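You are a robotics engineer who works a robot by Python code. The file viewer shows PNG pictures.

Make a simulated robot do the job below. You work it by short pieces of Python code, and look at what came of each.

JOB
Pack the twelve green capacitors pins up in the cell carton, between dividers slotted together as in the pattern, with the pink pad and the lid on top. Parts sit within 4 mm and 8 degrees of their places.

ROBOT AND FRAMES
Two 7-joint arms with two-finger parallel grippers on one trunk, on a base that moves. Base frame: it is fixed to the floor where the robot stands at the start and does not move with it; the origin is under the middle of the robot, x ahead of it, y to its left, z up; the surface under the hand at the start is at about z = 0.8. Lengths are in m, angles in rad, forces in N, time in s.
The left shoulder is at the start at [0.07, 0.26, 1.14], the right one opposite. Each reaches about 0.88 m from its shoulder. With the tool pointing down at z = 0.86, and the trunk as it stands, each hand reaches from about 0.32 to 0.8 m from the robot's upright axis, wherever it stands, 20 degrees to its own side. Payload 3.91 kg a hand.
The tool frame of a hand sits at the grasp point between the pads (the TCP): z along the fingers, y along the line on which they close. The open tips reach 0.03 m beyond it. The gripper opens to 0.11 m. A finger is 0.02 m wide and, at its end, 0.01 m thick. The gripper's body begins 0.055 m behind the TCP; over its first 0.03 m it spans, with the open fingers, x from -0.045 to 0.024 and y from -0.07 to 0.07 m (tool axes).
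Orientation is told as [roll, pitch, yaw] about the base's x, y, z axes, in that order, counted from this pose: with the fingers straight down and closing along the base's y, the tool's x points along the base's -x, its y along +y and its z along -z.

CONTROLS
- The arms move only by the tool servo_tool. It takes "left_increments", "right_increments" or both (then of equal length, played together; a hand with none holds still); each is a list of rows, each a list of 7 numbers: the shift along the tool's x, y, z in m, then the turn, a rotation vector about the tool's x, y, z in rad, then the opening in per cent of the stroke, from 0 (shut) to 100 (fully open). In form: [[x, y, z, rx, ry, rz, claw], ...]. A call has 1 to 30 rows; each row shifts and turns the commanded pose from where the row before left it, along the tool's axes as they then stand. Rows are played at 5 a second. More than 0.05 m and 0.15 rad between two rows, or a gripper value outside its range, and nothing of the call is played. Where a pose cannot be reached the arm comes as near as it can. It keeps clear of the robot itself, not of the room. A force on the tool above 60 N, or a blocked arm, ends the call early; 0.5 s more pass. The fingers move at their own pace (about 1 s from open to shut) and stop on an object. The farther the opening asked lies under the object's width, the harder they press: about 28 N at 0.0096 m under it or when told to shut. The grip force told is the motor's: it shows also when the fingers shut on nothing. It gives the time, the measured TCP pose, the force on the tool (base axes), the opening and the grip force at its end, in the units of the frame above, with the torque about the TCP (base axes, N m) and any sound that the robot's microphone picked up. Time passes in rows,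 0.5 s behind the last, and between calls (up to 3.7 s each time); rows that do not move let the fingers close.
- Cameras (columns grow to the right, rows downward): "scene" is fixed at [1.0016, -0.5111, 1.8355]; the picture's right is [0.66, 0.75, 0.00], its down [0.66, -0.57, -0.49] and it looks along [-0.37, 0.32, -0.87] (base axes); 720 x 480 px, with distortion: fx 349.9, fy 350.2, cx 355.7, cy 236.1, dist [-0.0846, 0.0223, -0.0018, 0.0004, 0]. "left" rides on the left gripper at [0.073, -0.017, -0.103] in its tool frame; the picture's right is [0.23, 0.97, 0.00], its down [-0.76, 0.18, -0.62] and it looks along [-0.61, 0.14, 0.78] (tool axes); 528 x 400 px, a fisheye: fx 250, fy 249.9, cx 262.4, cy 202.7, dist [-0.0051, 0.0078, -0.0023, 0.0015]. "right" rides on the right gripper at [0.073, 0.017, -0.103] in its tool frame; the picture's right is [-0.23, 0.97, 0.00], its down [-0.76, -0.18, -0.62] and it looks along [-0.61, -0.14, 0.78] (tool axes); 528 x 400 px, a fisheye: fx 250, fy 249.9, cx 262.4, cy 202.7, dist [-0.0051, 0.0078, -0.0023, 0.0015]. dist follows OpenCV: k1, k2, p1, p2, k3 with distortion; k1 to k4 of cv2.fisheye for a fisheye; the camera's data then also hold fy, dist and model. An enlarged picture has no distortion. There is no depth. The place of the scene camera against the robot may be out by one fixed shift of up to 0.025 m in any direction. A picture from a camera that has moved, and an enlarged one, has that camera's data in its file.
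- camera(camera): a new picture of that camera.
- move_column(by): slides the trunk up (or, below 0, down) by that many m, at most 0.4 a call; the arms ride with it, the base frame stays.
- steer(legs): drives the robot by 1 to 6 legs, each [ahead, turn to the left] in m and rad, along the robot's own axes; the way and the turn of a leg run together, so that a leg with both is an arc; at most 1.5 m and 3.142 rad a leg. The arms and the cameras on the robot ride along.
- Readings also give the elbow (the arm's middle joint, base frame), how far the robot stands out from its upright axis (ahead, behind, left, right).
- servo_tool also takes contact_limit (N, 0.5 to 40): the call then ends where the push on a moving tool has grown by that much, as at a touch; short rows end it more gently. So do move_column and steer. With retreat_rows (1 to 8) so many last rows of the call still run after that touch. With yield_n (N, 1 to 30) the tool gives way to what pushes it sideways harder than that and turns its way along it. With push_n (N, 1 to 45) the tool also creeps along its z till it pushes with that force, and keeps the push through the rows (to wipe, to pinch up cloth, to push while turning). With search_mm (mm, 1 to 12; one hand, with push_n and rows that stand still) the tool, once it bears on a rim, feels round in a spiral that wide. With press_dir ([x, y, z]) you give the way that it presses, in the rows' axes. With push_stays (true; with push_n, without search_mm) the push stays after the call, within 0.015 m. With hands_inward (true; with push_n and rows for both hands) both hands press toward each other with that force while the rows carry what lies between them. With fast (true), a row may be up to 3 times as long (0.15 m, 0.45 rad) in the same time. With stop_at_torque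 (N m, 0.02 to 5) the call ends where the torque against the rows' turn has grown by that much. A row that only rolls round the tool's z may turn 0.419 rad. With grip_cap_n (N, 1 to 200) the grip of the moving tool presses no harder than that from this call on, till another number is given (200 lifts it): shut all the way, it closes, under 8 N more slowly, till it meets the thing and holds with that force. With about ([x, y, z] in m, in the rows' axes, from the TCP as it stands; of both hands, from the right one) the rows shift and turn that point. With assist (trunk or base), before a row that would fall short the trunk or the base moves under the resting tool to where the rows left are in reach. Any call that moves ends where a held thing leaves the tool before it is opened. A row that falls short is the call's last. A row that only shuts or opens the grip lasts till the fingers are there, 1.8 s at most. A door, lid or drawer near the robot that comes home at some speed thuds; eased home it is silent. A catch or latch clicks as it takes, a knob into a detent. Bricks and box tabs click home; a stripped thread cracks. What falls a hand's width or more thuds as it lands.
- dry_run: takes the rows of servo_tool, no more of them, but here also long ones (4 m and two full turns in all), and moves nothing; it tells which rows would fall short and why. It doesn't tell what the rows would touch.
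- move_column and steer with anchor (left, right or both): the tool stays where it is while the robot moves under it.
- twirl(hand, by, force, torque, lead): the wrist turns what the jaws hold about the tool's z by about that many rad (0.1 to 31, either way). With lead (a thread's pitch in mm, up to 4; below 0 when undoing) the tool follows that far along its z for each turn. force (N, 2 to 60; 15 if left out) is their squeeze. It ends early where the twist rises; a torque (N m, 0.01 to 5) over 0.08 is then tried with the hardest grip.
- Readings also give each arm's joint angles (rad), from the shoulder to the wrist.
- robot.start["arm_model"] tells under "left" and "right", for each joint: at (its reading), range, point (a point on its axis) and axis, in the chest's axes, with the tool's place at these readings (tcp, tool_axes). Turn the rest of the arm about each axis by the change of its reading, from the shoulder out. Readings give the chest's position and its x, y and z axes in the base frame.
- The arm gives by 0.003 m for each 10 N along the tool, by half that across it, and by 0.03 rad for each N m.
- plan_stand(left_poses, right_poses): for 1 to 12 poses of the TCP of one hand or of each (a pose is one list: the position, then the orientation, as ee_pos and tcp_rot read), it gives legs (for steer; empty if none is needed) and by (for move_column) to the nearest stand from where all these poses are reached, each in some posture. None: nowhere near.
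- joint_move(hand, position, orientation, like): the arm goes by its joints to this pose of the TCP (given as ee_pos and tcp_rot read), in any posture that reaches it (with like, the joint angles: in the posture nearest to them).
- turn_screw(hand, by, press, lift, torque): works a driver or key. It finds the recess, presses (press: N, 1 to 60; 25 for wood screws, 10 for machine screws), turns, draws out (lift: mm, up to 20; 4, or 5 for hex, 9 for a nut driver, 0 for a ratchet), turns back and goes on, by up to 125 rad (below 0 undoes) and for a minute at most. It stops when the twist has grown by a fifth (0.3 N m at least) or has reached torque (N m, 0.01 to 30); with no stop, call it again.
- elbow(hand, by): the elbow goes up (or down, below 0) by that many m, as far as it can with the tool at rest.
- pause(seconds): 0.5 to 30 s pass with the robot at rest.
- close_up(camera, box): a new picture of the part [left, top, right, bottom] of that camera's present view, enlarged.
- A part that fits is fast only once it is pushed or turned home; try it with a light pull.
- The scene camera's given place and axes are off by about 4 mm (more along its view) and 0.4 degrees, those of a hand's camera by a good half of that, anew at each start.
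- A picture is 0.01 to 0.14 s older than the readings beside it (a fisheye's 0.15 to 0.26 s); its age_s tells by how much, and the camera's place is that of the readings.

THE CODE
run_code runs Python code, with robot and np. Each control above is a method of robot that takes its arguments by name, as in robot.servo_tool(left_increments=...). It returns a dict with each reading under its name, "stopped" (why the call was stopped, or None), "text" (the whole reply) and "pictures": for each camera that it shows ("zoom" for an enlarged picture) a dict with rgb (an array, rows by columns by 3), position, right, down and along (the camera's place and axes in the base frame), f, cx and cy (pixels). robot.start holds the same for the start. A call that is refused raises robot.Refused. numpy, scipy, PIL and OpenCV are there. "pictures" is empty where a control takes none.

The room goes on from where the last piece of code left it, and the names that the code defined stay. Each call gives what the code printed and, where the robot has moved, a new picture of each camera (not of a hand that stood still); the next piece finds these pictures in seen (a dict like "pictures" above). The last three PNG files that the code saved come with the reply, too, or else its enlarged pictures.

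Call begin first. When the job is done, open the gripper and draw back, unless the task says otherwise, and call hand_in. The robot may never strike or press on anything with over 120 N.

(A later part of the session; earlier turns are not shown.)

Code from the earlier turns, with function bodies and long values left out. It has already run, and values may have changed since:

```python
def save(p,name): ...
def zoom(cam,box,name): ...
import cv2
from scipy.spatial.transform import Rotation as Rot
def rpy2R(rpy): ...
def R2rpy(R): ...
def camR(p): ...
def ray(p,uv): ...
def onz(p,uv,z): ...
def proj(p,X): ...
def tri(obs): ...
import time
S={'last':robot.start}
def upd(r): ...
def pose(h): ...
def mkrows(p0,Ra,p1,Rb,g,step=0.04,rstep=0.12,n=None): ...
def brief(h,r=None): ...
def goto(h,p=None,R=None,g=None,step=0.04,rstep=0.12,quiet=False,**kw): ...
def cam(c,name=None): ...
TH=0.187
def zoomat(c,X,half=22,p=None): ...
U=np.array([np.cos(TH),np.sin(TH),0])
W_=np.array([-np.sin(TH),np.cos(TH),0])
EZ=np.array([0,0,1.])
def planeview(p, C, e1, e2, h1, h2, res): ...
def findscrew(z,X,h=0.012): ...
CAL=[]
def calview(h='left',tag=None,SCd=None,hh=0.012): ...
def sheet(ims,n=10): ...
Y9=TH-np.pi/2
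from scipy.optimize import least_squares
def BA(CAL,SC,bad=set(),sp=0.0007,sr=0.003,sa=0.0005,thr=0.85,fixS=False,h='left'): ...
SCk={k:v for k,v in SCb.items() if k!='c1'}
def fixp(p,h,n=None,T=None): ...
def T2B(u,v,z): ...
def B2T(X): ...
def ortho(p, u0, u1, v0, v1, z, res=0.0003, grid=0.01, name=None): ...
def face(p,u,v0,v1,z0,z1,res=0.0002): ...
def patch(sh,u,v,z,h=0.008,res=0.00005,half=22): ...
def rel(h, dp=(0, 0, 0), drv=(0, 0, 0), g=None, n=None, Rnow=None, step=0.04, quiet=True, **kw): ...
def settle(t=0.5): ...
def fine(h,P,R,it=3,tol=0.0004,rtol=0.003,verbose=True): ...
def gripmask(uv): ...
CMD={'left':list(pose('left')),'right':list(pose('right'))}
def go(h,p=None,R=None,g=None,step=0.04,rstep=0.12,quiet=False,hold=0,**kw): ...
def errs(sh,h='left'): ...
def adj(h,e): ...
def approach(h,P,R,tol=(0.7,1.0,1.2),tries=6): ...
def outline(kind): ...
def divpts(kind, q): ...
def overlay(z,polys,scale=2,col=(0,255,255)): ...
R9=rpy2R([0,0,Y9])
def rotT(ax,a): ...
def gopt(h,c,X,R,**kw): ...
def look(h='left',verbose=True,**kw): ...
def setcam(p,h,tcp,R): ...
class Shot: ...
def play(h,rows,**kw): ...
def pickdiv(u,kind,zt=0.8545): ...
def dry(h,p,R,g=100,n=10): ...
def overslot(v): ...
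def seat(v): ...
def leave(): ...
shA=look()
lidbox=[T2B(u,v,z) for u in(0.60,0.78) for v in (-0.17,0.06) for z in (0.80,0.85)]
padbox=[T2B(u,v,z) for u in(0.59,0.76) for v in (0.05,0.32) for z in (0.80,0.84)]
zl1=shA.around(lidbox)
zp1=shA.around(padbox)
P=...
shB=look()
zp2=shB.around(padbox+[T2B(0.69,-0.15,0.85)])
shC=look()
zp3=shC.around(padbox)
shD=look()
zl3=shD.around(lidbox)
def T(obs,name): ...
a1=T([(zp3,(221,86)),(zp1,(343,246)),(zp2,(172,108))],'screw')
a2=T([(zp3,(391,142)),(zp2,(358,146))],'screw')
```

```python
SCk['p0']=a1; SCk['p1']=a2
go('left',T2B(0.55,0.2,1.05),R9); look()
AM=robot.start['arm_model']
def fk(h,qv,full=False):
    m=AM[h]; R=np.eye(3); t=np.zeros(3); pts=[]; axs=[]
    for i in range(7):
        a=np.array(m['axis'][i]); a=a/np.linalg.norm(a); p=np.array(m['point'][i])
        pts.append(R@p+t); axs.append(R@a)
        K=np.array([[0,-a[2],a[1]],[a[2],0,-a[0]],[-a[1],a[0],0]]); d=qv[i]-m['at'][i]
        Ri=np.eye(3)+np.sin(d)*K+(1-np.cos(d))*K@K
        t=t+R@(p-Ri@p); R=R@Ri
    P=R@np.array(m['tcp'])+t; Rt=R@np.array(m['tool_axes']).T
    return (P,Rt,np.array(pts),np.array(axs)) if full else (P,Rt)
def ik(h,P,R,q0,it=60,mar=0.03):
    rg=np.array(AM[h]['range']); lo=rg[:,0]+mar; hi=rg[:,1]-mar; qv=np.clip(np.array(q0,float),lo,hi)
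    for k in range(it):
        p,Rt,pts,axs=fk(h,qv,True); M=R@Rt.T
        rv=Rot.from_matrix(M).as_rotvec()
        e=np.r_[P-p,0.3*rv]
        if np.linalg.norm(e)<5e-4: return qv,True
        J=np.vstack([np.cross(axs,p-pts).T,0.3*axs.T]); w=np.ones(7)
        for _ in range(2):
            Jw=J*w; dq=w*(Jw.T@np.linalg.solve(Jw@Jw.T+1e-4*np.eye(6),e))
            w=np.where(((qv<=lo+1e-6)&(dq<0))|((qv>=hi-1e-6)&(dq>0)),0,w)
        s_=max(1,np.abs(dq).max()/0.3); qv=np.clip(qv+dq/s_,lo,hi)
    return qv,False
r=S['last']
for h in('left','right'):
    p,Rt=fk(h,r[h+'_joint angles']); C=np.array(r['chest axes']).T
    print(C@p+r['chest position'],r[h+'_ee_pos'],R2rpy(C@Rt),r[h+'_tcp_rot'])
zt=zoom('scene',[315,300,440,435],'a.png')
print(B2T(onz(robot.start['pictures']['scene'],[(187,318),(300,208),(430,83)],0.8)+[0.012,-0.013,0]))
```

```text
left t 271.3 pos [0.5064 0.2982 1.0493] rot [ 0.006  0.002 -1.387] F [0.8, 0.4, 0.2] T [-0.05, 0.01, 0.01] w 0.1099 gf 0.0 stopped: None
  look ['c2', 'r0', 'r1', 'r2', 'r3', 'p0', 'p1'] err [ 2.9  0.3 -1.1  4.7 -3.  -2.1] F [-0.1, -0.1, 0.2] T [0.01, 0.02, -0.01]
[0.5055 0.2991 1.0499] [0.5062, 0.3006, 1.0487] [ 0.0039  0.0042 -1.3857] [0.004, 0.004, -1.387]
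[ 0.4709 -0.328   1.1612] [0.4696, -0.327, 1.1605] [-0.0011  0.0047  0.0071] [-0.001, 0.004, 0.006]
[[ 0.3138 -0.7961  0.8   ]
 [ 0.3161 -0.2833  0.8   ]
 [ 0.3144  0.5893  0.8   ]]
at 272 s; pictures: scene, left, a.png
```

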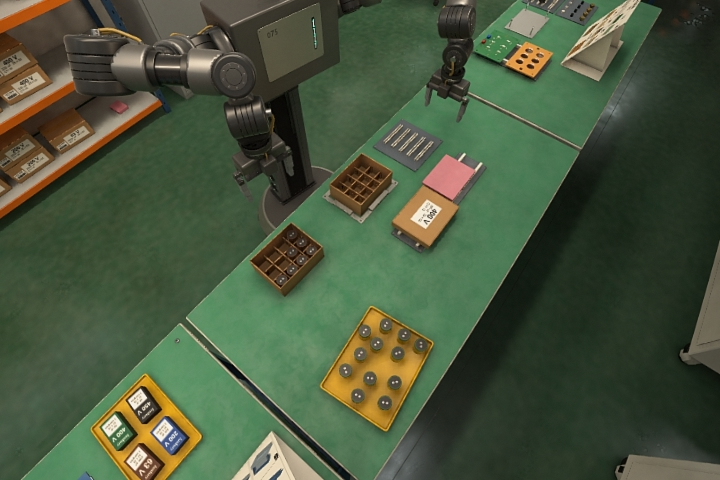

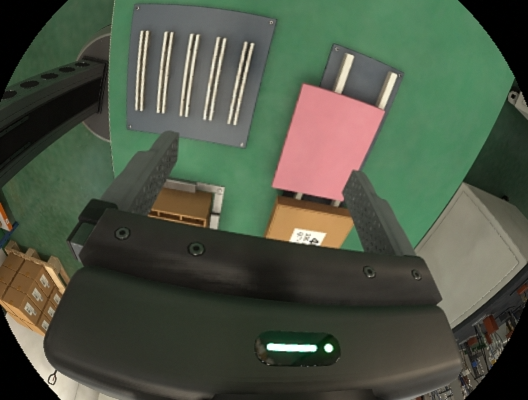

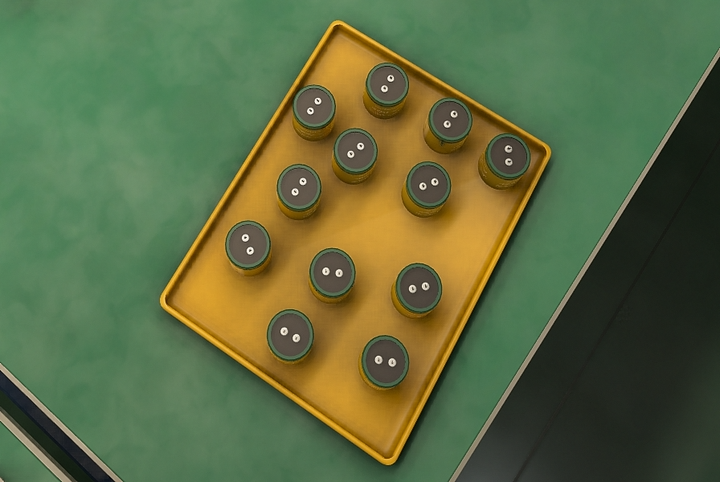

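```python
adj('left',np.array([2,0.3,-0.8,2,-1.5,-1]))
ps=cam('scene'); sobs=[]; vis=[]
for k,X in SCk.items():
    Xg=X-np.array([0.012,-0.013,0]); z=zoomat('scene',Xg,half=12,p=ps); uv,Y,sc,v_=findscrew(z,Xg,0.014); vis.append(cv2.resize(v_,(140,140))); print(k,round(sc,2),Y-X)
    if sc>0.5: sobs.append((k,X,camR(z).T@ray(z,uv)[0]))
save(np.hstack(vis),'a.png')
def scfix(p,n):
    q=dict(p); q['position']=p['position']+n[:3]; q['right'],q['down'],q['along']=(Rot.from_rotvec(n[3:]).as_matrix()@camR(p)).T; return q
def f(n):
    q=scfix(ps,n); R=camR(q); res=list(n/([0.015]*3+[0.006]*3))
    for k,X,d in sobs:
        c_=R.T@(X-q['position']); res+=list((c_/np.linalg.norm(c_)-d)/0.0004)
    return res
so=least_squares(f,np.zeros(6),x_scale=0.001,loss='soft_l1'); nS=so.x; print(nS,np.round(so.fun[6:],1))
def szoom(box,name=None):
    z=scfix(robot.close_up(camera='scene',box=box)['pictures']['zoom'],nS)
    if name: save(z,name)
    return z
zt2=scfix(zt,nS)
capuv=[(314,106),(387,83),(450,119),(508,155),(356,150),(299,186),(428,184),(247,244),(332,272),(418,287),(290,334),(385,360)]
CAP0=B2T(onz(zt2,capuv,0.853)); print(CAP0)
zpat=szoom([245,218,335,298]); save(ortho(zpat,0.33,0.53,-0.58,-0.34,0.852,res=0.0003),'b.png')
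```

```text
c2 1.4 [-0.0111  0.0151  0.    ]
c3 0.09 [-0.0087  0.0141  0.    ]
r0 1.67 [-0.015   0.0168  0.    ]
r1 1.57 [-0.016   0.0214  0.    ]
r2 1.6 [-0.0119  0.0221  0.    ]
r3 1.57 [-0.0115  0.0178  0.    ]
c1 1.46 [-0.0106  0.0094  0.    ]
p0 1.61 [-0.0102  0.0233  0.    ]
p1 1.32 [-0.008   0.0237  0.    ]
[ 0.0045  0.0057 -0.021  -0.0055  0.0031  0.0019] [-0.5 -0.1  0.  -0.4  0.1  0.  -0.1 -0.2 -0.1  0.1 -0.7 -0.2 -0.1  0.4  0.1  1.1 -0.4 -0.  -0.2  0.4  0.2  0.3  0.4 -0. ]
[[ 0.763  -0.4869  0.853 ]
 [ 0.7981 -0.4357  0.853 ]
 [ 0.8544 -0.428   0.853 ]
 [ 0.906  -0.4229  0.853 ]
 [ 0.81   -0.4937  0.853 ]
 [ 0.7915 -0.543   0.853 ]
 [ 0.8693 -0.4798  0.853 ]
 [ 0.7866 -0.6009  0.853 ]
 [ 0.8492 -0.5767  0.853 ]
 [ 0.9059 -0.5452  0.853 ]
 [ 0.8506 -0.6295  0.853 ]
 [ 0.9154 -0.6003  0.853 ]]
at 272 s; pictures: a.png, b.png
```

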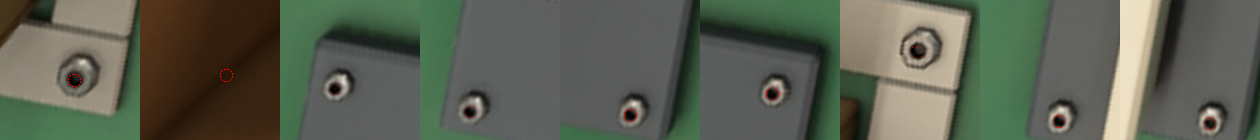

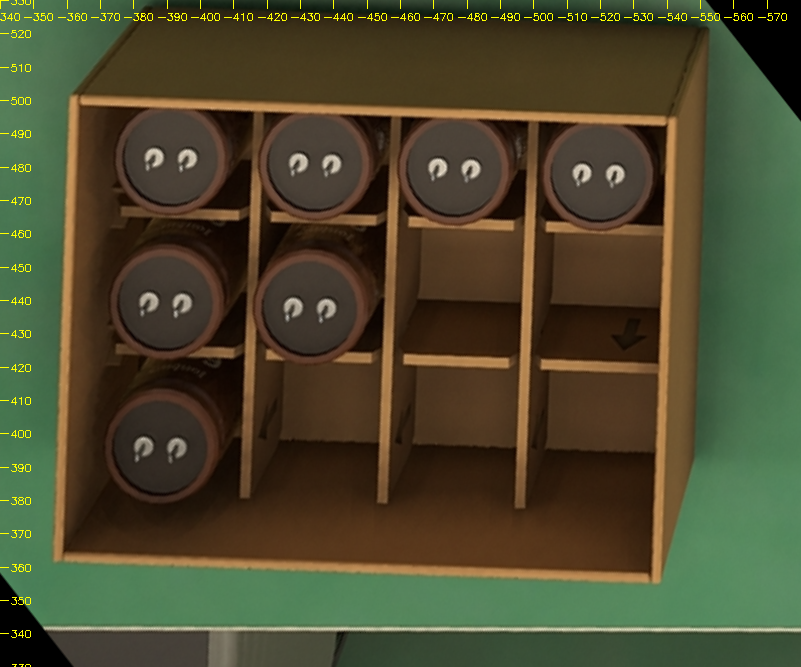

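```python
rng=np.random.default_rng(0)
def chestpose(u,v,hd,z):
    return T2B(u,v,z),Rot.from_euler('z',hd).as_matrix()
SEEDS={h:[np.array(S['last'][h+'_joint angles'])]+[np.array(x) for x in([2.2,0.5,-2.0,1.5,-1.2,0.5,0],[1.7,1.3,-1.7,0.6,-1.2,0.8,0],[1.7,1.3,-1.7,0.6,0,1.4,0],[2.5,1.3,-2.3,0.6,-0.5,1.2,0],[1.5,0.3,-2.3,0.6,-1.2,0.9,0])] for h in('left','right')}
def reach(h,P,R,cp,free7=True):
    C,Rc=cp; Pl=Rc.T@(P-C); Rl=Rc.T@R
    old=AM[h]['range'][6]
    if free7: AM[h]['range'][6]=[-9,9]
    try:
        for s_ in SEEDS[h]:
            qv,ok=ik(h,Pl,Rl,s_,it=40)
            if ok: return qv
    finally: AM[h]['range'][6]=old
    return None
Rd=rpy2R([0,0,0])
keyp=[(0.763,-0.487),(0.906,-0.423),(0.906,-0.545),(0.915,-0.600),(0.85,-0.63),(0.395,-0.021),(0.481,-0.021),(0.395,-0.15),(0.481,-0.15)]
t0=time.time()
for h,u,v,hd,z in [('right',0.015,-0.5,1.3,1.1),('right',0.015,-0.5,1.3,1.2),('right',0.015,-0.5,1.0,1.1),('right',0.1,-0.45,0.9,1.15),('right',0.12,-0.35,0.6,1.15),('right',0.15,-0.3,0.3,1.15),('left',0.015,-0.5,-1.3,1.1),('left',0.1,-0.5,-0.9,1.15),('left',0.15,-0.6,-0.5,1.15)]:
    cp=chestpose(u,v,TH+hd,z); out=''
    for zz in(0.875,0.96):
        out+=''.join('Y' if reach(h,T2B(a_,b_,zz),Rd,cp) is not None else '.' for a_,b_ in keyp)+' '
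    print(h,u,v,hd,z,out,round(time.time()-t0))
```

```text
right 0.015 -0.5 1.3 1.1 YYYYYYYYY YYYYYYYYY  1
right 0.015 -0.5 1.3 1.2 YYYYYYYYY YYYYYYYYY  1
right 0.015 -0.5 1.0 1.1 Y...YYYYY ....YYYYY  2
right 0.1 -0.45 0.9 1.15 YYYYYYYYY YY..YYYYY  3
right 0.12 -0.35 0.6 1.15 YYYYYYYYY YYYYYYYYY  3
right 0.15 -0.3 0.3 1.15 YYYYY..YY YYYYY..YY  3
left 0.015 -0.5 -1.3 1.1 YYY.Y.... YYYYY....  6
left 0.1 -0.5 -0.9 1.15 YYYYY.Y.Y YYYYY....  7
left 0.15 -0.6 -0.5 1.15 YYYYYYY.Y YYYYY.Y.Y  8
at 272 s; pictures: none, as the robot has not moved
```

```python
CMD['right']=list(pose('right'))
def safe(h,p,R,**kw):
    t=dry(h,p,R)
    if 'every row' not in t: print('NOT MOVED:',t); return None
    return go(h,p,R,**kw)
safe('right',T2B(0.2,-0.56,1.1),[0,0,TH])
safe('right',T2B(0.16,-0.56,0.80),[0,0,TH])
settle(); print(S['last']['right_elbow'])
pu=cam('right'); save(cv2.resize(pu['rgb'],None,fx=2,fy=2,interpolation=cv2.INTER_CUBIC),'a.png')
```

```text
NOT MOVED: right hand would fall short: row 8, 9, 10 (row 8: joint 3, 5 at its end (1 is at the shoulder); short by 0.019 m and 0.017 rad; another posture of the arm reaches the last pose; with assist the robot looks for a place from which the rows are in reach)
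right t 274.7 pos [ 0.2632 -0.521   0.8003] rot [0.    0.001 0.188] F [-0.8, -0.4, -0.4] T [0.0, -0.01, 0.06] w 0.1098 gf 0.1 stopped: None
[0.1198, -0.6392, 1.2178]
at 275 s; pictures: scene, right, a.png
```

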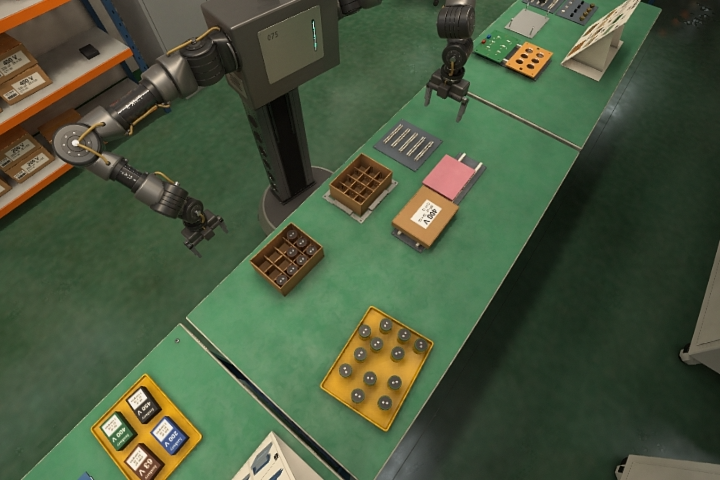

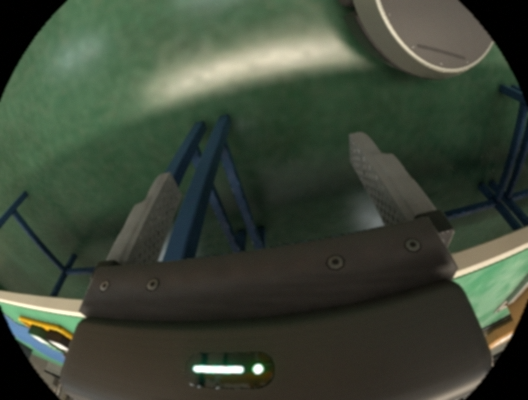

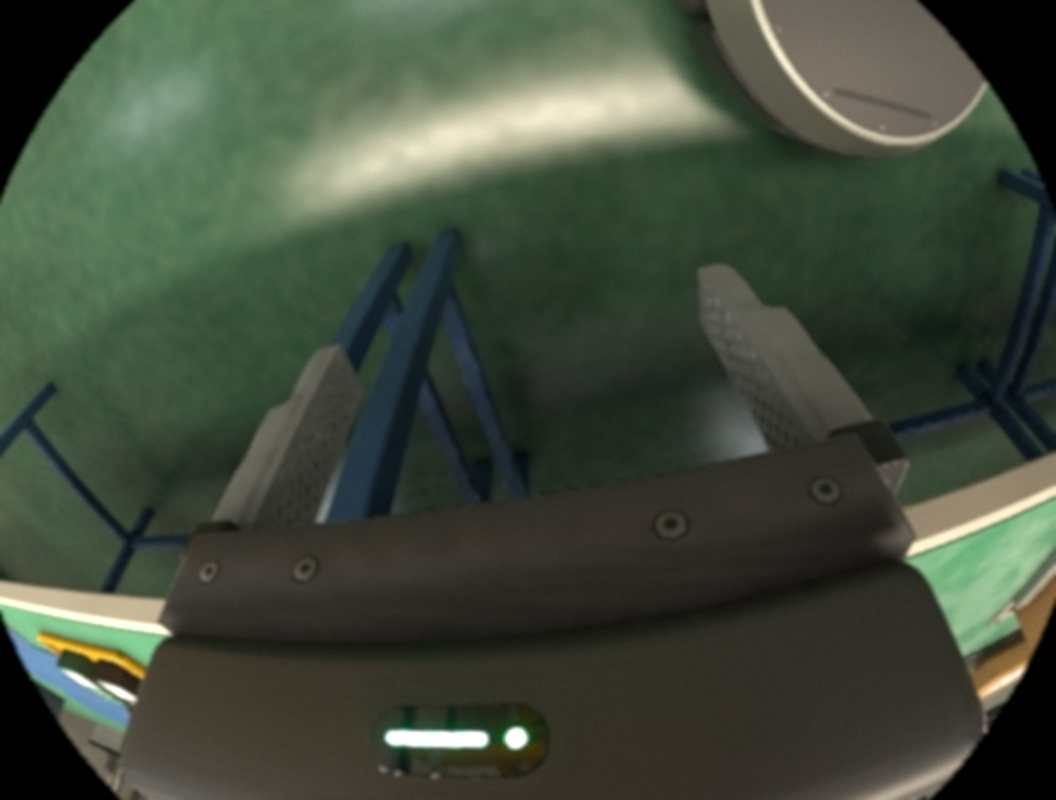

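```python
def safe(h,p,R,**kw):
    t=dry(h,p,R)
    if 'every row' not in t: raise RuntimeError('NOT MOVED: '+t)
    return go(h,p,R,**kw)
print('legs',B2T(onz(pu,[(225,116),(200,122),(502,88),(260,228)],0.0)))
pss=scfix(ps,nS)
print('shelf feet',B2T(onz(pss,[(160,105),(0,232)],0.0)))
safe('right',T2B(0.16,-0.56,1.0),[0,0,TH])
safe('right',T2B(0.33,-0.42,1.05),[0,0,0.0])
for z in (1.1,1.15,1.2):
    cp=chestpose(0.10,-0.47,TH+1.1,z)
    for zz in (0.875,0.96):
        Q=[reach('right',T2B(a_,b_,zz),Rd,cp) for a_,b_ in keyp]; print(z,zz,''.join('.' if x is None else 'Y' for x in Q))
    print(np.round([x for x in Q if x is not None],2))
szoom([230,60,350,240],'a.png');
```

```text
legs [[ 0.3499 -0.7485  0.    ]
 [ 0.3468 -0.8499  0.    ]
 [ 0.3642  0.5743  0.    ]
 [ 0.9438 -0.7552  0.    ]]
shelf feet [[-1.6787  0.0716  0.    ]
 [-1.564  -1.301   0.    ]]
right t 277.3 pos [ 0.2612 -0.5195  1.0005] rot [-0.002  0.003  0.188] F [0.5, 0.5, -0.3] T [0.01, 0.0, 0.0] w 0.1098 gf 0.0 stopped: None
right t 279.4 pos [ 0.4055 -0.3522  1.0506] rot [ 0.001 -0.002 -0.001] F [-0.7, 0.2, 0.0] T [-0.04, -0.01, 0.01] w 0.1098 gf 0.1 stopped: None
1.1 0.875 YYYYYYYYY
1.1 0.96 Y.YYYYYYY
[[ 0.36  1.98 -0.36  2.03 -1.42  0.36  3.2 ]
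 [-0.01  1.96 -0.25  1.29 -1.43  0.44  2.56]
 [ 0.13  1.96 -0.44  1.2  -1.44  0.46  2.4 ]
 [ 0.59  2.06 -0.81  1.57 -1.41  0.4  -3.72]
 [ 2.05  0.09 -1.94  1.55 -1.26  0.48  4.3 ]
 [ 2.05  0.22 -2.01  1.48 -1.29  0.49  4.09]
 [ 2.15  0.31 -1.89  2.15 -1.16  0.4   4.69]
 [ 2.16  0.48 -1.98  2.08 -1.22  0.4   4.42]]
1.15 0.875 YYYYYYYYY
1.15 0.96 Y.YYYYYYY
[[ 0.44  1.88 -0.49  2.05 -1.41  0.23  3.21]
 [ 0.04  1.84 -0.26  1.31 -1.44  0.31  2.57]
 [ 0.26  1.85 -0.51  1.21 -1.44  0.34  2.42]
 [ 0.8   1.97 -0.98  1.58 -1.43  0.27  2.57]
 [ 1.96  0.09 -1.96  1.58 -1.22  0.39  4.33]
 [ 1.96  0.23 -2.02  1.51 -1.24  0.4   4.12]
 [ 2.05  0.29 -1.94  2.16 -1.13  0.26  4.7 ]
 [ 2.06  0.48 -2.02  2.09 -1.18  0.27  4.43]]
1.2 0.875 YYYYYYYYY
1.2 0.96 YYYYYYYYY
[[ 0.65  1.77 -0.75  2.03 -1.43  0.1  -3.09]
 [ 2.27  1.27 -2.53  1.26 -1.35  0.27  2.78]
 [ 0.11  1.72 -0.29  1.29 -1.44  0.19  2.56]
 [ 0.49  1.74 -0.69  1.2  -1.44  0.21  2.4 ]
 [ 1.06  1.9  -1.23  1.56 -1.42  0.16  2.56]
 [ 1.87  0.09 -1.99  1.57 -1.18  0.3   4.34]
 [ 1.87  0.22 -2.04  1.5  -1.19  0.32  4.13]
 [ 1.95  0.27 -2.    2.15 -1.11  0.13  4.7 ]
 [ 1.96  0.46 -2.06  2.08 -1.14  0.15  4.43]]
at 279 s; pictures: scene, right, a.png
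```

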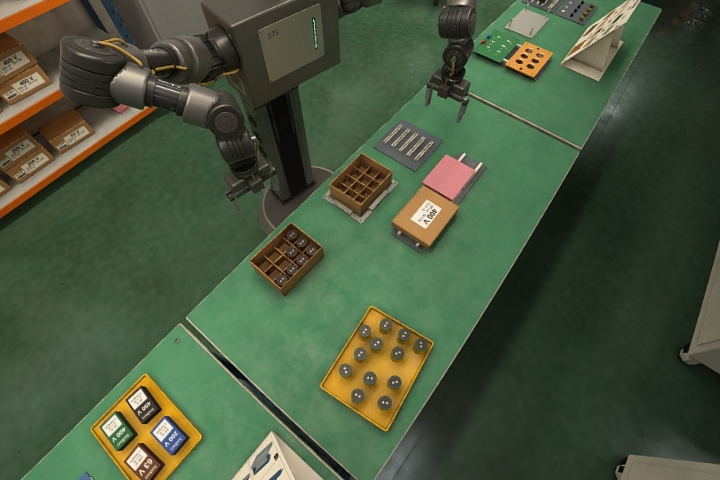

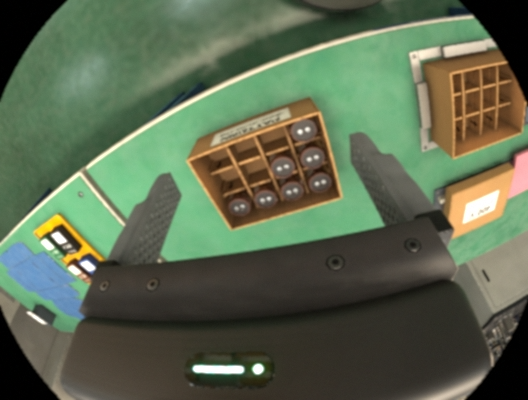

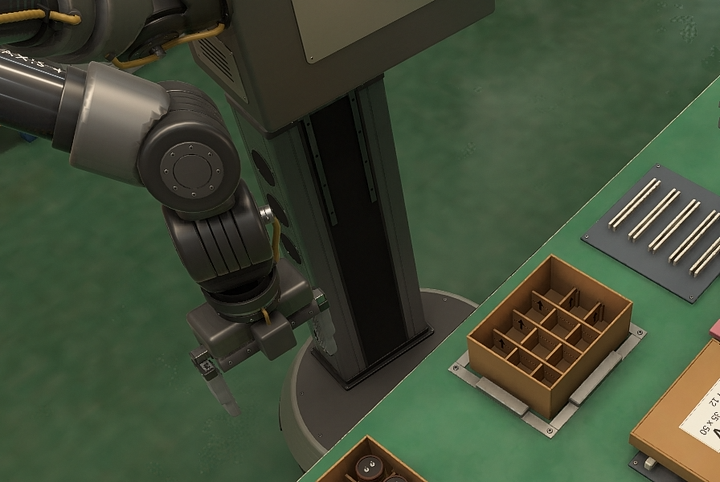

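```python
zc=szoom([230,60,350,240])
pl0=CAL[6]['p']
print('scene col', [onz(zc,[(348,385),(432,333),(312,345)],z) for z in(0.2,0.25,0.3)])
print('left col', [onz(pl0,[(130,56),(113,114)],z) for z in(0.2,0.25,0.3)])
print(tri([(zc,(348,385)),(pl0,(113,114))]),tri([(zc,(432,333)),(pl0,(130,56))]))
# finger shape: open left fingers seen in the tool frame
go('left',g=30,hold=1); sh=look()
z=sh.box([190,120,350,260]); 
w=S['last']['left_width']
def toolview(sh,z,C,e1,e2,h1,h2,res=0.0001):
    im,a,b_=planeview(z,sh.tcp+sh.R@np.array(C),sh.R@np.array(e1,float),sh.R@np.array(e2,float),h1,h2,res); im=im.copy()
    c1=np.dot(C,e1); c2=np.dot(C,e2)
    for t in np.arange(np.ceil((c1-h1)*200),np.floor((c1+h1)*200)+1)*5:
        x=int(round((t/1000-c1+h1)/res)); cv2.line(im,(x,0),(x,8),(255,255,0),1); cv2.putText(im,'%d'%t,(x-10,20),0,0.35,(255,255,0),1)
    for t in np.arange(np.ceil((c2-h2)*200),np.floor((c2+h2)*200)+1)*5:
        y=int(round((t/1000-c2+h2)/res)); cv2.line(im,(0,y),(8,y),(255,255,0),1); cv2.putText(im,'%d'%t,(10,y+4),0,0.35,(255,255,0),1)
    return im
print(w)
save(z,'a.png')
save(np.hstack([toolview(sh,z,[0.010,0,0.0],[0,1,0],[0,0,1],0.045,0.04,0.00012),toolview(sh,z,[0,w/2,0.0],[1,0,0],[0,0,1],0.02,0.04,0.00012)]),'b.png')
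```

```text
scene col [array([[-0.1014, -0.0895,  0.2   ],
       [-0.0927,  0.1311,  0.2   ],
       [-0.2407, -0.0875,  0.2   ]]), array([[-0.0671, -0.1024,  0.25  ],
       [-0.0587,  0.1114,  0.25  ],
       [-0.2021, -0.1004,  0.25  ]]), array([[-0.0328, -0.1152,  0.3   ],
       [-0.0246,  0.0917,  0.3   ],
       [-0.1635, -0.1134,  0.3   ]])]
left col [array([[-0.0832,  0.1166,  0.2   ],
       [-0.0684, -0.1147,  0.2   ]]), array([[-0.0553,  0.1118,  0.25  ],
       [-0.0413, -0.1067,  0.25  ]]), array([[-0.0274,  0.1069,  0.3   ],
       [-0.0143, -0.0987,  0.3   ]])]
(array([-0.0397, -0.1067,  0.273 ]), [10.0, 10.0]) (array([-0.0562,  0.1112,  0.2512]), [1.5, 1.5])
left t 280.8 pos [0.5061 0.299  1.0499] rot [-0.001  0.004 -1.385] F [0.5, 1.0, 0.1] T [0.02, 0.01, 0.01] w 0.0329 gf 0.1 stopped: None
  look ['c3', 'r0', 'r1', 'r2', 'r3', 'p0', 'p1'] err [ 0.8 -0.4 -0.3  1.3  4.  -0.6] F [0.2, -0.5, -0.3] T [-0.01, -0.02, 0.0]
0.0329
at 281 s; pictures: scene, left, a.png, b.png
```

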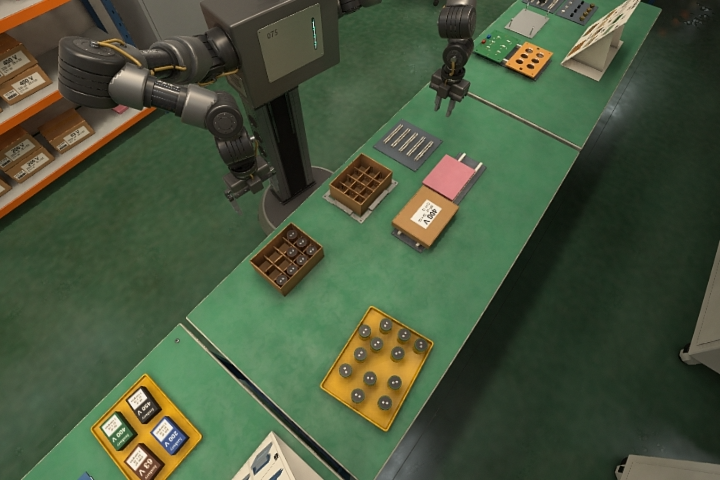

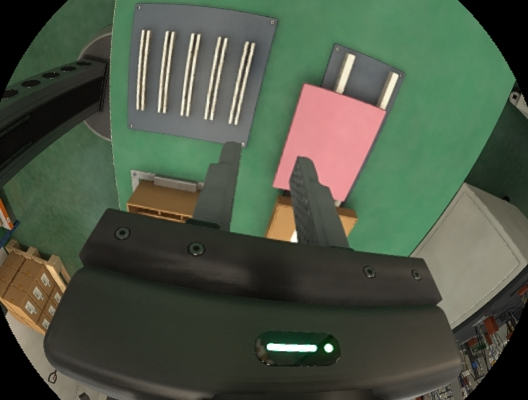

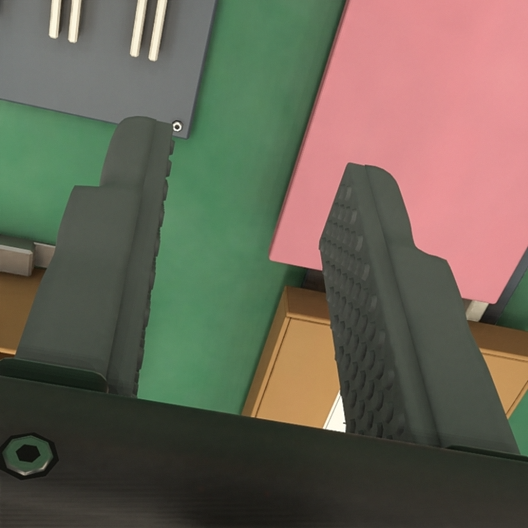

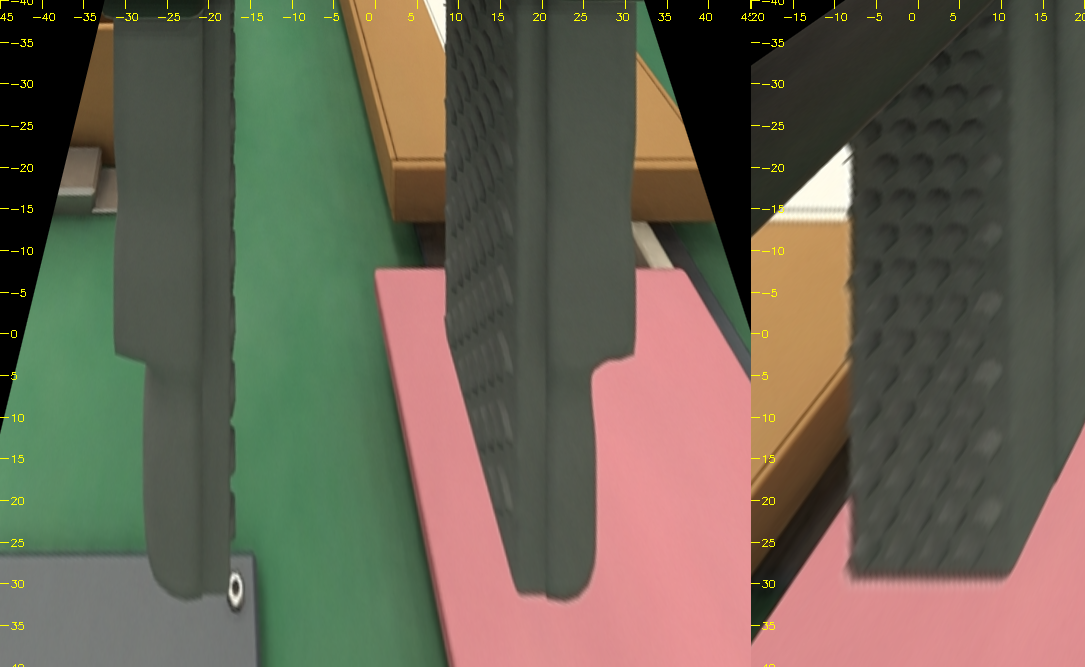

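```python
STAND={'tray':(0.19,-0.385,TH-0.55),'carton':(0.19-0.17*np.cos(0.55),-0.385+0.17*np.sin(0.55),TH+0.2)}
print(STAND)
for z in(1.2,1.25):
  for nm,pts in(('tray',[(0.763,-0.487),(0.798,-0.436),(0.906,-0.423),(0.915,-0.600),(0.85,-0.63),(0.787,-0.6)]),('carton',keyp[5:])):
    u,v,hd=STAND[nm]; cp=chestpose(u,v,hd,z)
    for zz in(0.875,0.97):
        Q=[reach('left',T2B(a_,b_,zz),rpy2R([0,0,hd-1.5]),cp) for a_,b_ in pts]; print(z,nm,zz,''.join('.' if x is None else 'Y' for x in Q))
    print(np.round([x for x in Q if x is not None],2))
print(S['last']['robot x, y, heading'],S['last']['chest position'],S['last']['chest axes'])
```

```text
{'tray': (0.19, -0.385, -0.36300000000000004), 'carton': (np.float64(0.045070831249884036), np.float64(-0.29614317108178795), 0.387)}
1.2 tray 0.875 YYY.YY
1.2 tray 0.97 YYY.YY
[[ 1.92  0.44 -2.06  1.73 -1.19  0.26  1.33]
 [ 1.94  0.56 -2.1   1.72 -1.2   0.26  1.2 ]
 [ 1.89  0.48 -2.22  1.22 -1.2   0.43  0.8 ]
 [ 1.77 -0.13 -2.4   0.59 -1.2   0.81  0.86]
 [ 1.86  0.12 -2.1   1.22 -1.2   0.44  1.18]]
1.2 carton 0.875 YYYY
1.2 carton 0.97 YYYY
[[ 1.96  0.51 -1.98  2.33 -1.19  0.11  1.84]
 [ 1.93  0.44 -2.    1.98 -1.19  0.2   1.58]
 [ 1.93  0.15 -1.87  2.24 -1.16  0.13  2.14]
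 [ 1.9   0.13 -1.91  1.9  -1.18  0.22  1.83]]
1.25 tray 0.875 YYY..Y
1.25 tray 0.97 YYY.YY
[[ 1.83  0.43 -2.09  1.7  -1.14  0.18  1.32]
 [ 1.85  0.55 -2.12  1.7  -1.14  0.18  1.19]
 [ 1.8   0.48 -2.22  1.2  -1.13  0.38  0.81]
 [ 1.68 -0.12 -2.39  0.57 -1.14  0.75  0.89]
 [ 1.77  0.11 -2.12  1.2  -1.14  0.38  1.18]]
1.25 carton 0.875 YYYY
1.25 carton 0.97 YYYY
[[ 1.84  0.49 -2.04  2.29 -1.16 -0.03  1.81]
 [ 1.83  0.42 -2.05  1.95 -1.15  0.09  1.56]
 [ 1.81  0.12 -1.94  2.21 -1.16  0.    2.11]
 [ 1.81  0.11 -1.97  1.87 -1.15  0.12  1.81]]
[-0.0026, -0.0032, -0.005] [-0.0001, 0.0003, 1.2448] [[1.0, 0.0, -0.0001], [0.0, 1.0, 0.0001], [0.0001, -0.0001, 1.0]]
at 281 s; pictures: none, as the robot has not moved
```

```python
print('chest corner ray',[onz(zc,(268,135),z) for z in(1.0,1.05,1.1,1.15)])
print('chest corner2 ray',[onz(zc,(493,8),z) for z in(1.0,1.05,1.1,1.15)])
def chest():
    r=S['last']; A_=np.array(r['chest axes']); return np.array(r['chest position']),float(np.arctan2(A_[0][1],A_[0][0]))
def wrap(a): return (a+np.pi)%(2*np.pi)-np.pi
def drive(legs,**kw):
    c0,h0=chest(); r=upd(robot.steer(legs=[[float(a),float(b)] for a,b in legs],**kw)); st=r['stopped']
    settle(); c1,h1=chest(); Rz=rotT(EZ,h1-h0)
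    for h in CMD:
        p,R=CMD[h]; d=p-c0; p2=c1+Rz@d; p2[2]=p[2]; CMD[h]=[p2,Rz@R]
    print('drove',np.round(legs,3).tolist(),'-> T',B2T(c1),'hd-TH',round(h1-TH,3),'read',S['last']['robot x, y, heading'],'stopped',st)
    if st: raise RuntimeError(st)
def goStand(u,v,hd,back=None):
    c0,h0=chest(); d=(T2B(u,v,0)-c0)[:2]; L=np.linalg.norm(d)
    if L<0.015: legs=[[0,wrap(hd-h0)]]
    else:
        a=np.arctan2(d[1],d[0])
        if back is None: back=abs(wrap(a+np.pi-h0))+abs(wrap(hd-a-np.pi))<abs(wrap(a-h0))+abs(wrap(hd-a))
        if back: a+=np.pi; L=-L
        legs=[[0,wrap(a-h0)],[L,0],[0,wrap(hd-a)]]
    legs=[l for l in legs if abs(l[0])+abs(l[1])>0.01]
    if legs: drive(legs)
def column(by):
    r=upd(robot.move_column(by=float(by)))
    for h in CMD: CMD[h][0]=CMD[h][0]+[0,0,by]
    return r
safe('right',[0.40,-0.33,1.07],[0,0,0.0])
safe('left',[0.47,0.27,1.05],[0,0,Y9],g=100)
goStand(*STAND['carton'],back=False)
sh=look(); print(S['last']['stands out'])
```

```text
chest corner ray [array([ 0.0604, -0.1476,  1.    ]), array([ 0.1185, -0.1696,  1.05  ]), array([ 0.1765, -0.1915,  1.1   ]), array([ 0.2346, -0.2135,  1.15  ])]
chest corner2 ray [array([0.052 , 0.2358, 1.    ]), array([0.1106, 0.1903, 1.05  ]), array([0.1691, 0.1448, 1.1   ]), array([0.2277, 0.0993, 1.15  ])]
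right t 281.9 pos [ 0.4021 -0.3312  1.0705] rot [-0.001 -0.002 -0.001] F [-0.4, 1.0, -0.4] T [-0.07, -0.01, -0.02] w 0.1098 gf 0.0 stopped: None
left t 283.3 pos [0.4702 0.2697 1.0516] rot [-0.002 -0.001 -1.386] F [-0.5, -0.6, 0.6] T [0.01, 0.0, 0.02] w 0.1099 gf 0.0 stopped: None
drove [[0.0, -1.232], [0.299, 0.0], [0.0, 1.619]] -> T [ 0.0498 -0.2951  1.2505] hd-TH 0.183 read [0.1058, -0.281, 0.368] stopped None
  look ['c2', 'c3', 'r0', 'r3', 'p0', 'p1'] err [ 0.2  0.2  0.8 -1.5  2.2  6.2] F [0.0, -0.8, 0.5] T [0.01, -0.02, 0.0]
[0.541, 0.284, 0.548, 0.582]
at 293 s; pictures: scene, right, left, 898_zoom.png, 899_zoom.png, 900_zoom.png
```

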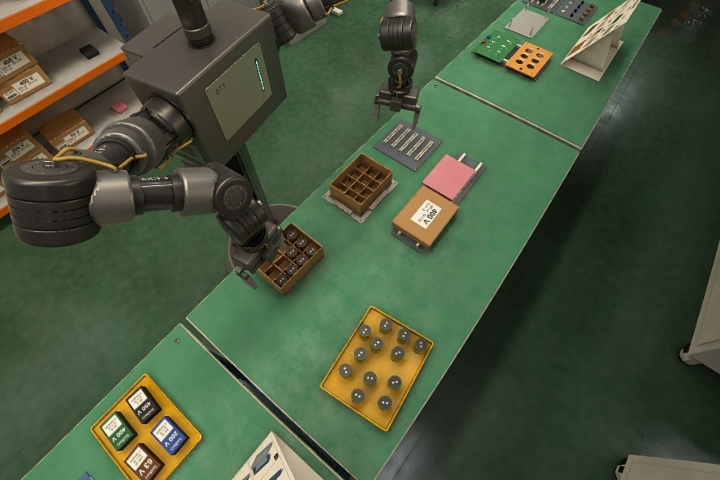

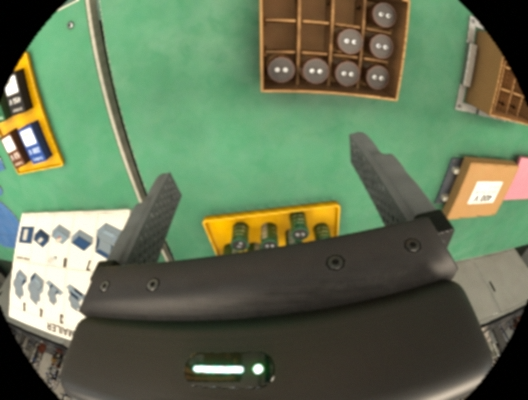

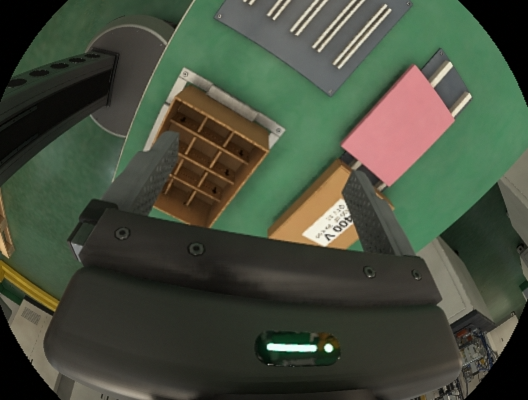

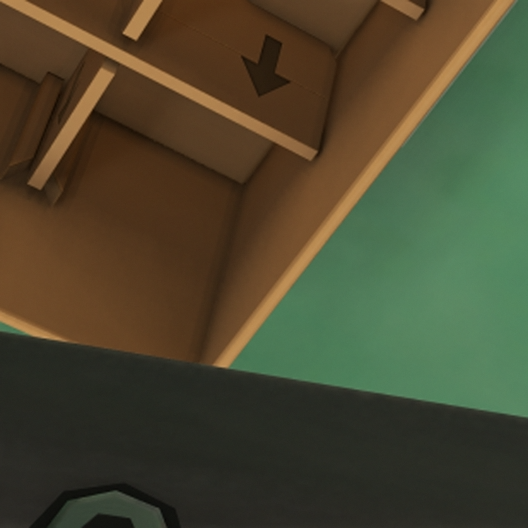

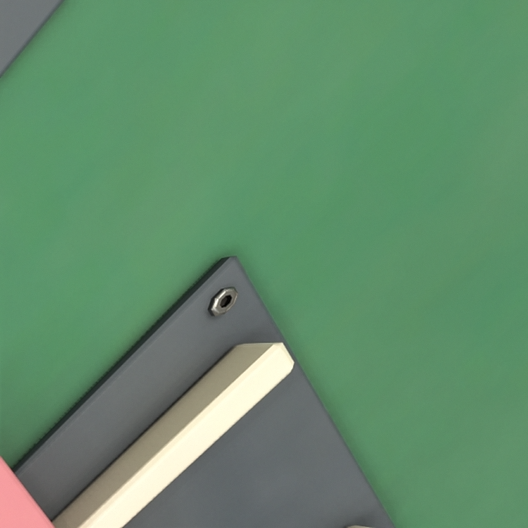

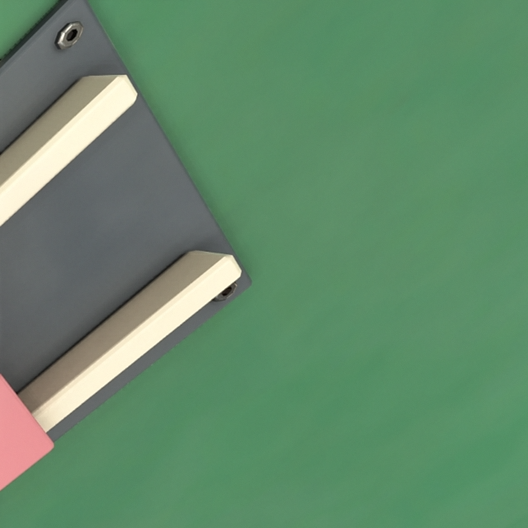

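```python
goStand(*STAND['tray'],back=False)
column(-0.03)
hd=chest()[1]
safe('left',T2B(0.80,-0.50,1.0),[0,0.25,hd-1.3]); sh=look(); print(S['last']['left_joint angles'])
traybox=[T2B(u,v,z) for u in(0.735,0.945) for v in (-0.66,-0.40) for z in (0.80,0.86)]
zt1=sh.around(traybox); save(zt1,'a.png'); shT1=sh
```

```text
drove [[0.0, -0.753], [0.167, 0.0], [0.0, 0.021]] -> T [ 0.1894 -0.3844  1.2502] hd-TH -0.544 read [0.2541, -0.3412, -0.358] stopped None
left t 300.8 pos [ 0.8791 -0.3406  1.0021] rot [-0.002  0.246 -1.652] F [-1.7, -0.9, 0.6] T [-0.05, 0.01, -0.04] w 0.1099 gf 0.0 stopped: None
  look [] err [ 1.6  0.4  1.9 -2.6  2.1  5.3] F [0.5, -0.8, 0.1] T [0.0, -0.02, 0.0]
[1.948, 0.178, -2.227, 1.393, -1.325, 0.431, 1.372]
at 301 s; pictures: scene, right, left, a.png
```

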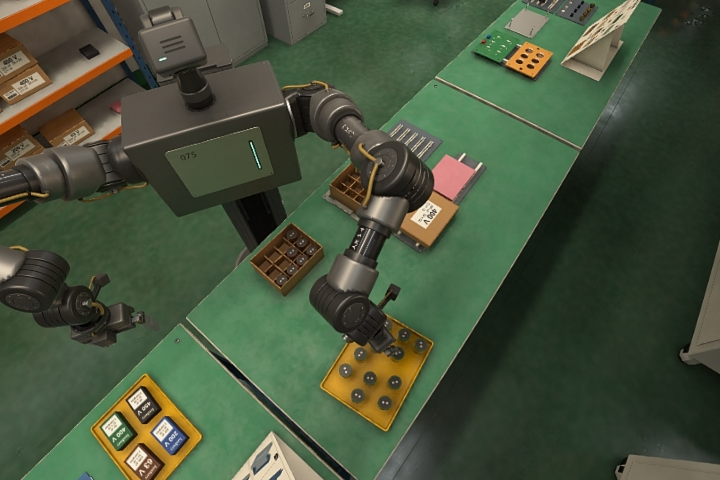

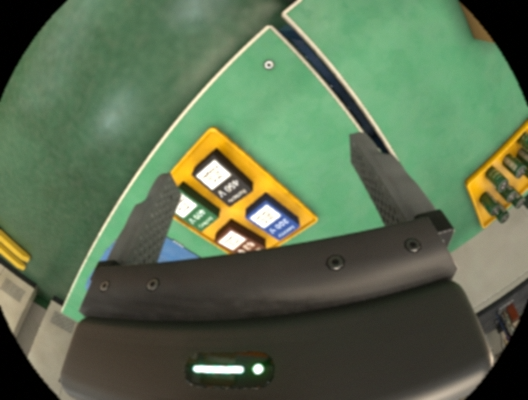

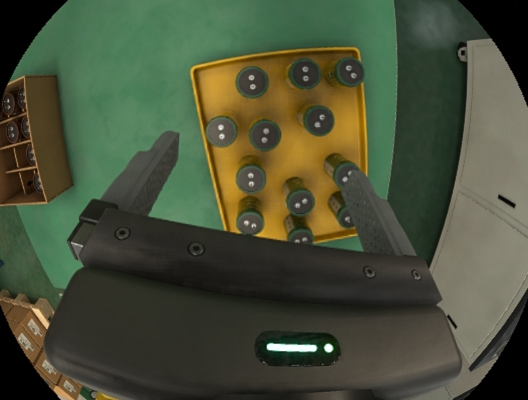

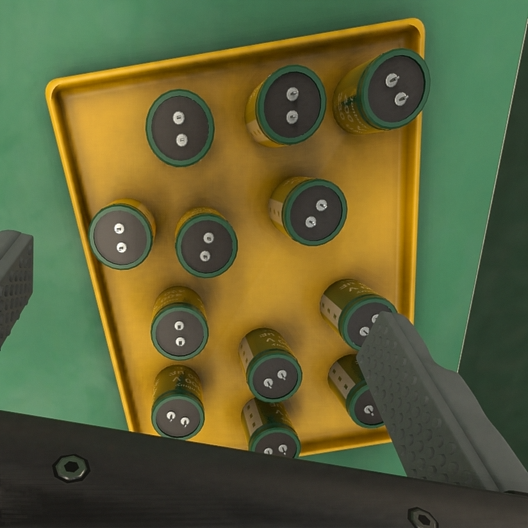

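```python
ZT=0.852
ims=[]
for i in range(12):
    X=T2B(CAP0[i,0],CAP0[i,1],ZT)
    z=sh.at(X,30); im,_,_=planeview(z,X,-W_,-U,0.028,0.028,0.0002); im=im.copy(); cv2.putText(im,str(i),(4,14),0,0.5,(255,255,255),1); cv2.circle(im,(140,140),2,(255,0,0),-1); ims.append(im)
save(sheet(ims,4),'a.png')
```

```text
at 301 s; pictures: a.png
```

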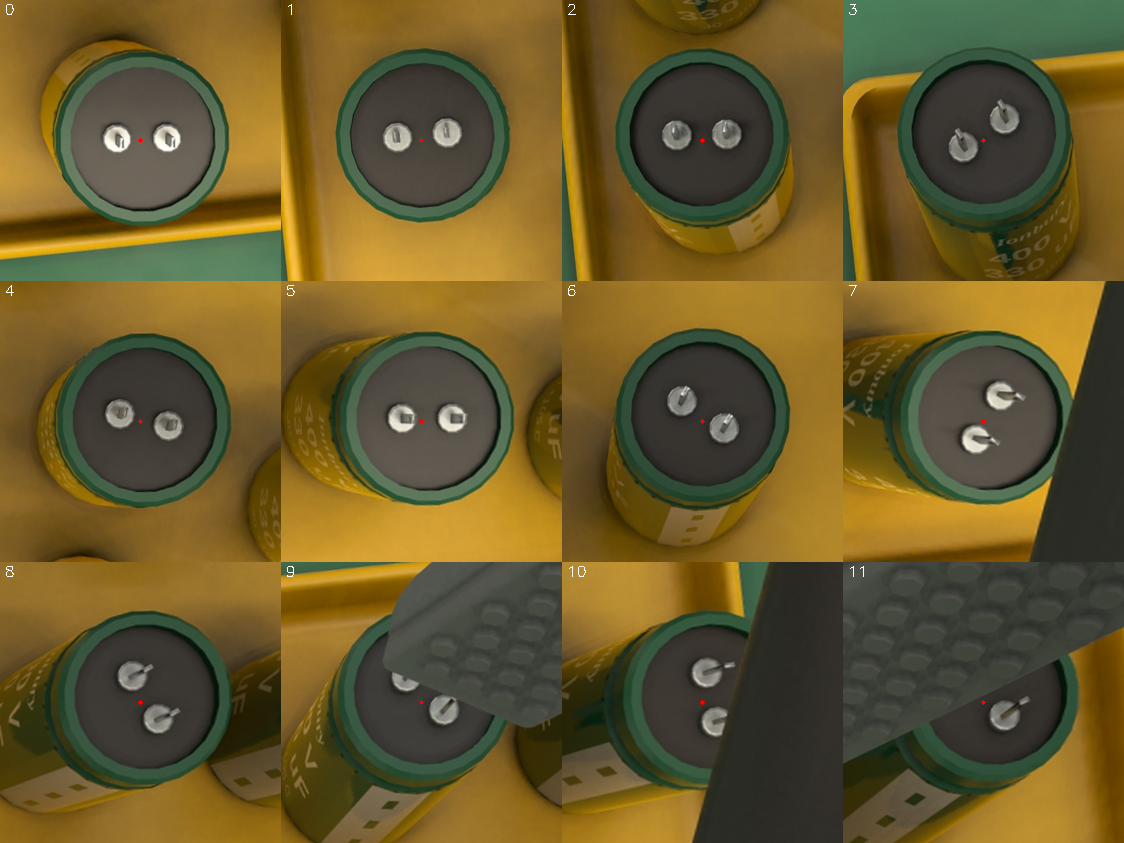

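```python
def findcap(z,X,h=0.026,res=0.0002,srch=0.008,brown=False):
    X=np.array(X,float)
    im,a,b_=planeview(z,X,np.array([1.,0,0]),np.array([0,-1.,0]),h,h,res); f=im.astype(np.float32)
    gr=(f[...,1]-f[...,0])/(f.sum(2)+20)
    if brown: gr=(f[...,0]-f[...,1])/(f.sum(2)+20)-0.02
    G=np.clip(gr/0.08,0,1)
    n=int(0.018/res); yy,xx=np.mgrid[-n:n+1,-n:n+1]; rr=np.hypot(xx,yy)*res
    K=((rr>0.0143)&(rr<0.0163)).astype(np.float32); K/=K.sum(); K2=((rr>0.0118)&(rr<0.0138)).astype(np.float32); K2/=K2.sum()
    sc=cv2.filter2D(G,-1,K-K2); A_,B_=np.meshgrid(a,b_); sc[np.hypot(A_,B_)>srch]=-1
    j,i=np.unravel_index(sc.argmax(),sc.shape)
    g=np.log(f.mean(2)+10); m=int(0.0045/res); yy,xx=np.mgrid[-m:m+1,-m:m+1]; rr=np.hypot(xx,yy)*res
    D=((rr<0.0027)&(rr>0.0012)).astype(np.float32); D/=D.sum(); D2=((rr>0.0032)&(rr<0.0043)).astype(np.float32); D2/=D2.sum()
    ps_=cv2.filter2D(g,-1,D-D2); best=(-9,)
    angs=np.radians(np.arange(0,180,1.0)); r_=0.005/res
    for dx in range(-6,7):
        for dy in range(-6,7):
            x1=(i+dx+r_*np.cos(angs)).astype(np.float32)[None]; y1=(j+dy-r_*np.sin(angs)).astype(np.float32)[None]
            x2=(i+dx-r_*np.cos(angs)).astype(np.float32)[None]; y2=(j+dy+r_*np.sin(angs)).astype(np.float32)[None]
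            s_=(cv2.remap(ps_,x1,y1,1)+cv2.remap(ps_,x2,y2,1))[0]; k=s_.argmax()
            if s_[k]>best[0]: best=(s_[k],angs[k],dx,dy)
    C=X+[a[i],-b_[j],0]; ang=best[1]
    vis=im.copy(); cv2.circle(vis,(int(i),int(j)),int(0.0142/res),(255,0,255),1)
    for sg in(1,-1): cv2.circle(vis,(int(round(i+best[2]+sg*r_*np.cos(ang))),int(round(j+best[3]-sg*r_*np.sin(ang)))),15,(0,255,255),1)
    return dict(C=C,ang=ang,sc=float(sc[j,i]),psc=float(best[0]),dp=np.array([best[2],-best[3]])*res,vis=vis,ray=(z,proj(z,C)))
def scancaps(sh,idx):
    out={}
    for i in idx:
        X=T2B(CAP0[i,0],CAP0[i,1],ZT)
        if not gripmask(proj(sh.p,X)): continue
        z=sh.at(X,30); out[i]=findcap(z,X); out[i]['z']=z
    return out
D1=scancaps(sh,range(12))
safe('left',T2B(0.86,-0.56,0.99),[0,0.1,hd-2.6]); sh=look(); shT2=sh; print(S['last']['left_joint angles'])
D2=scancaps(sh,range(12))
for i in range(12):
    s_=[(B2T(D[i]['C'])[:2].round(4),round(np.degrees(D[i]['ang']-TH)),round(D[i]['sc'],2),round(D[i]['psc'],2)) for D in(D1,D2) if i in D]
    print(i,s_, B2T(tri([D1[i]['ray'],D2[i]['ray']])[0]) if i in D1 and i in D2 else '')
save(sheet([cv2.resize(D[i]['vis'],(170,170),interpolation=cv2.INTER_AREA) for D in(D1,D2) for i in D],7),'a.png')
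```

```text
left t 304.0 pos [ 0.9523 -0.3915  0.9911] rot [-0.004  0.097 -2.955] F [-0.3, 0.5, 0.6] T [0.02, 0.0, 0.01] w 0.1099 gf 0.1 stopped: None
  look [] err [ 3.4 -1.7  1.3  3.5  1.2  4.3] F [-0.3, 0.0, -0.2] T [-0.04, 0.01, -0.04]
[1.876, 0.154, -2.255, 1.112, -1.114, 0.447, -0.044]
0 [(array([ 0.7634, -0.4871]), 90, 0.86, 1.52), (array([ 0.7639, -0.4899]), 90, 0.98, 1.77)] [ 0.7625 -0.4884  0.8488]
1 [(array([ 0.7991, -0.4359]), 95, 0.99, 1.86), (array([ 0.7995, -0.4382]), 50, 0.32, 0.07)] [ 0.7987 -0.4364  0.8495]
2 [(array([ 0.8555, -0.428 ]), 91, 1.0, 1.84), (array([ 0.8558, -0.4307]), 91, 0.99, 1.42)] [ 0.8555 -0.4286  0.8492]
3 [(array([ 0.9074, -0.4232]), 123, 0.99, 1.68), (array([ 0.9075, -0.4259]), 125, 0.99, 1.56)] [ 0.9078 -0.4237  0.8493]
4 [(array([ 0.8103, -0.4944]), 76, 1.0, 1.77), (array([ 0.8108, -0.4971]), 76, 0.99, 1.66)] [ 0.8099 -0.4957  0.8489]
5 [(array([ 0.7922, -0.5439]), 90, 0.98, 1.59), (array([ 0.7925, -0.5466]), 90, 0.99, 1.66)] [ 0.7916 -0.5458  0.8491]
6 [(array([ 0.8705, -0.4798]), 56, 1.0, 1.9), (array([ 0.8708, -0.4825]), 56, 1.0, 1.95)] [ 0.8707 -0.481   0.8491]
7 [(array([ 0.7874, -0.6016]), 151, 0.97, 1.61), (array([ 0.7878, -0.604 ]), 150, 0.99, 1.56)] [ 0.787  -0.6039  0.8495]
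8 [(array([ 0.8501, -0.5775]), 31, 1.0, 1.69), (array([ 0.8507, -0.5798]), 31, 0.84, 1.47)] [ 0.8503 -0.5795  0.8492]
9 [(array([ 0.9076, -0.546 ]), 48, 0.63, 1.31), (array([ 0.9078, -0.5482]), 48, 1.0, 1.96)] [ 0.9081 -0.5476  0.8497]
10 [(array([ 0.852 , -0.6331]), 11, 0.9, 1.35)] 
11 [(array([ 0.9171, -0.602 ]), 46, 0.49, 0.91), (array([ 0.9171, -0.6041]), 29, 1.0, 1.77)] [ 0.9175 -0.6038  0.8503]
at 305 s; pictures: scene, left, a.png
```

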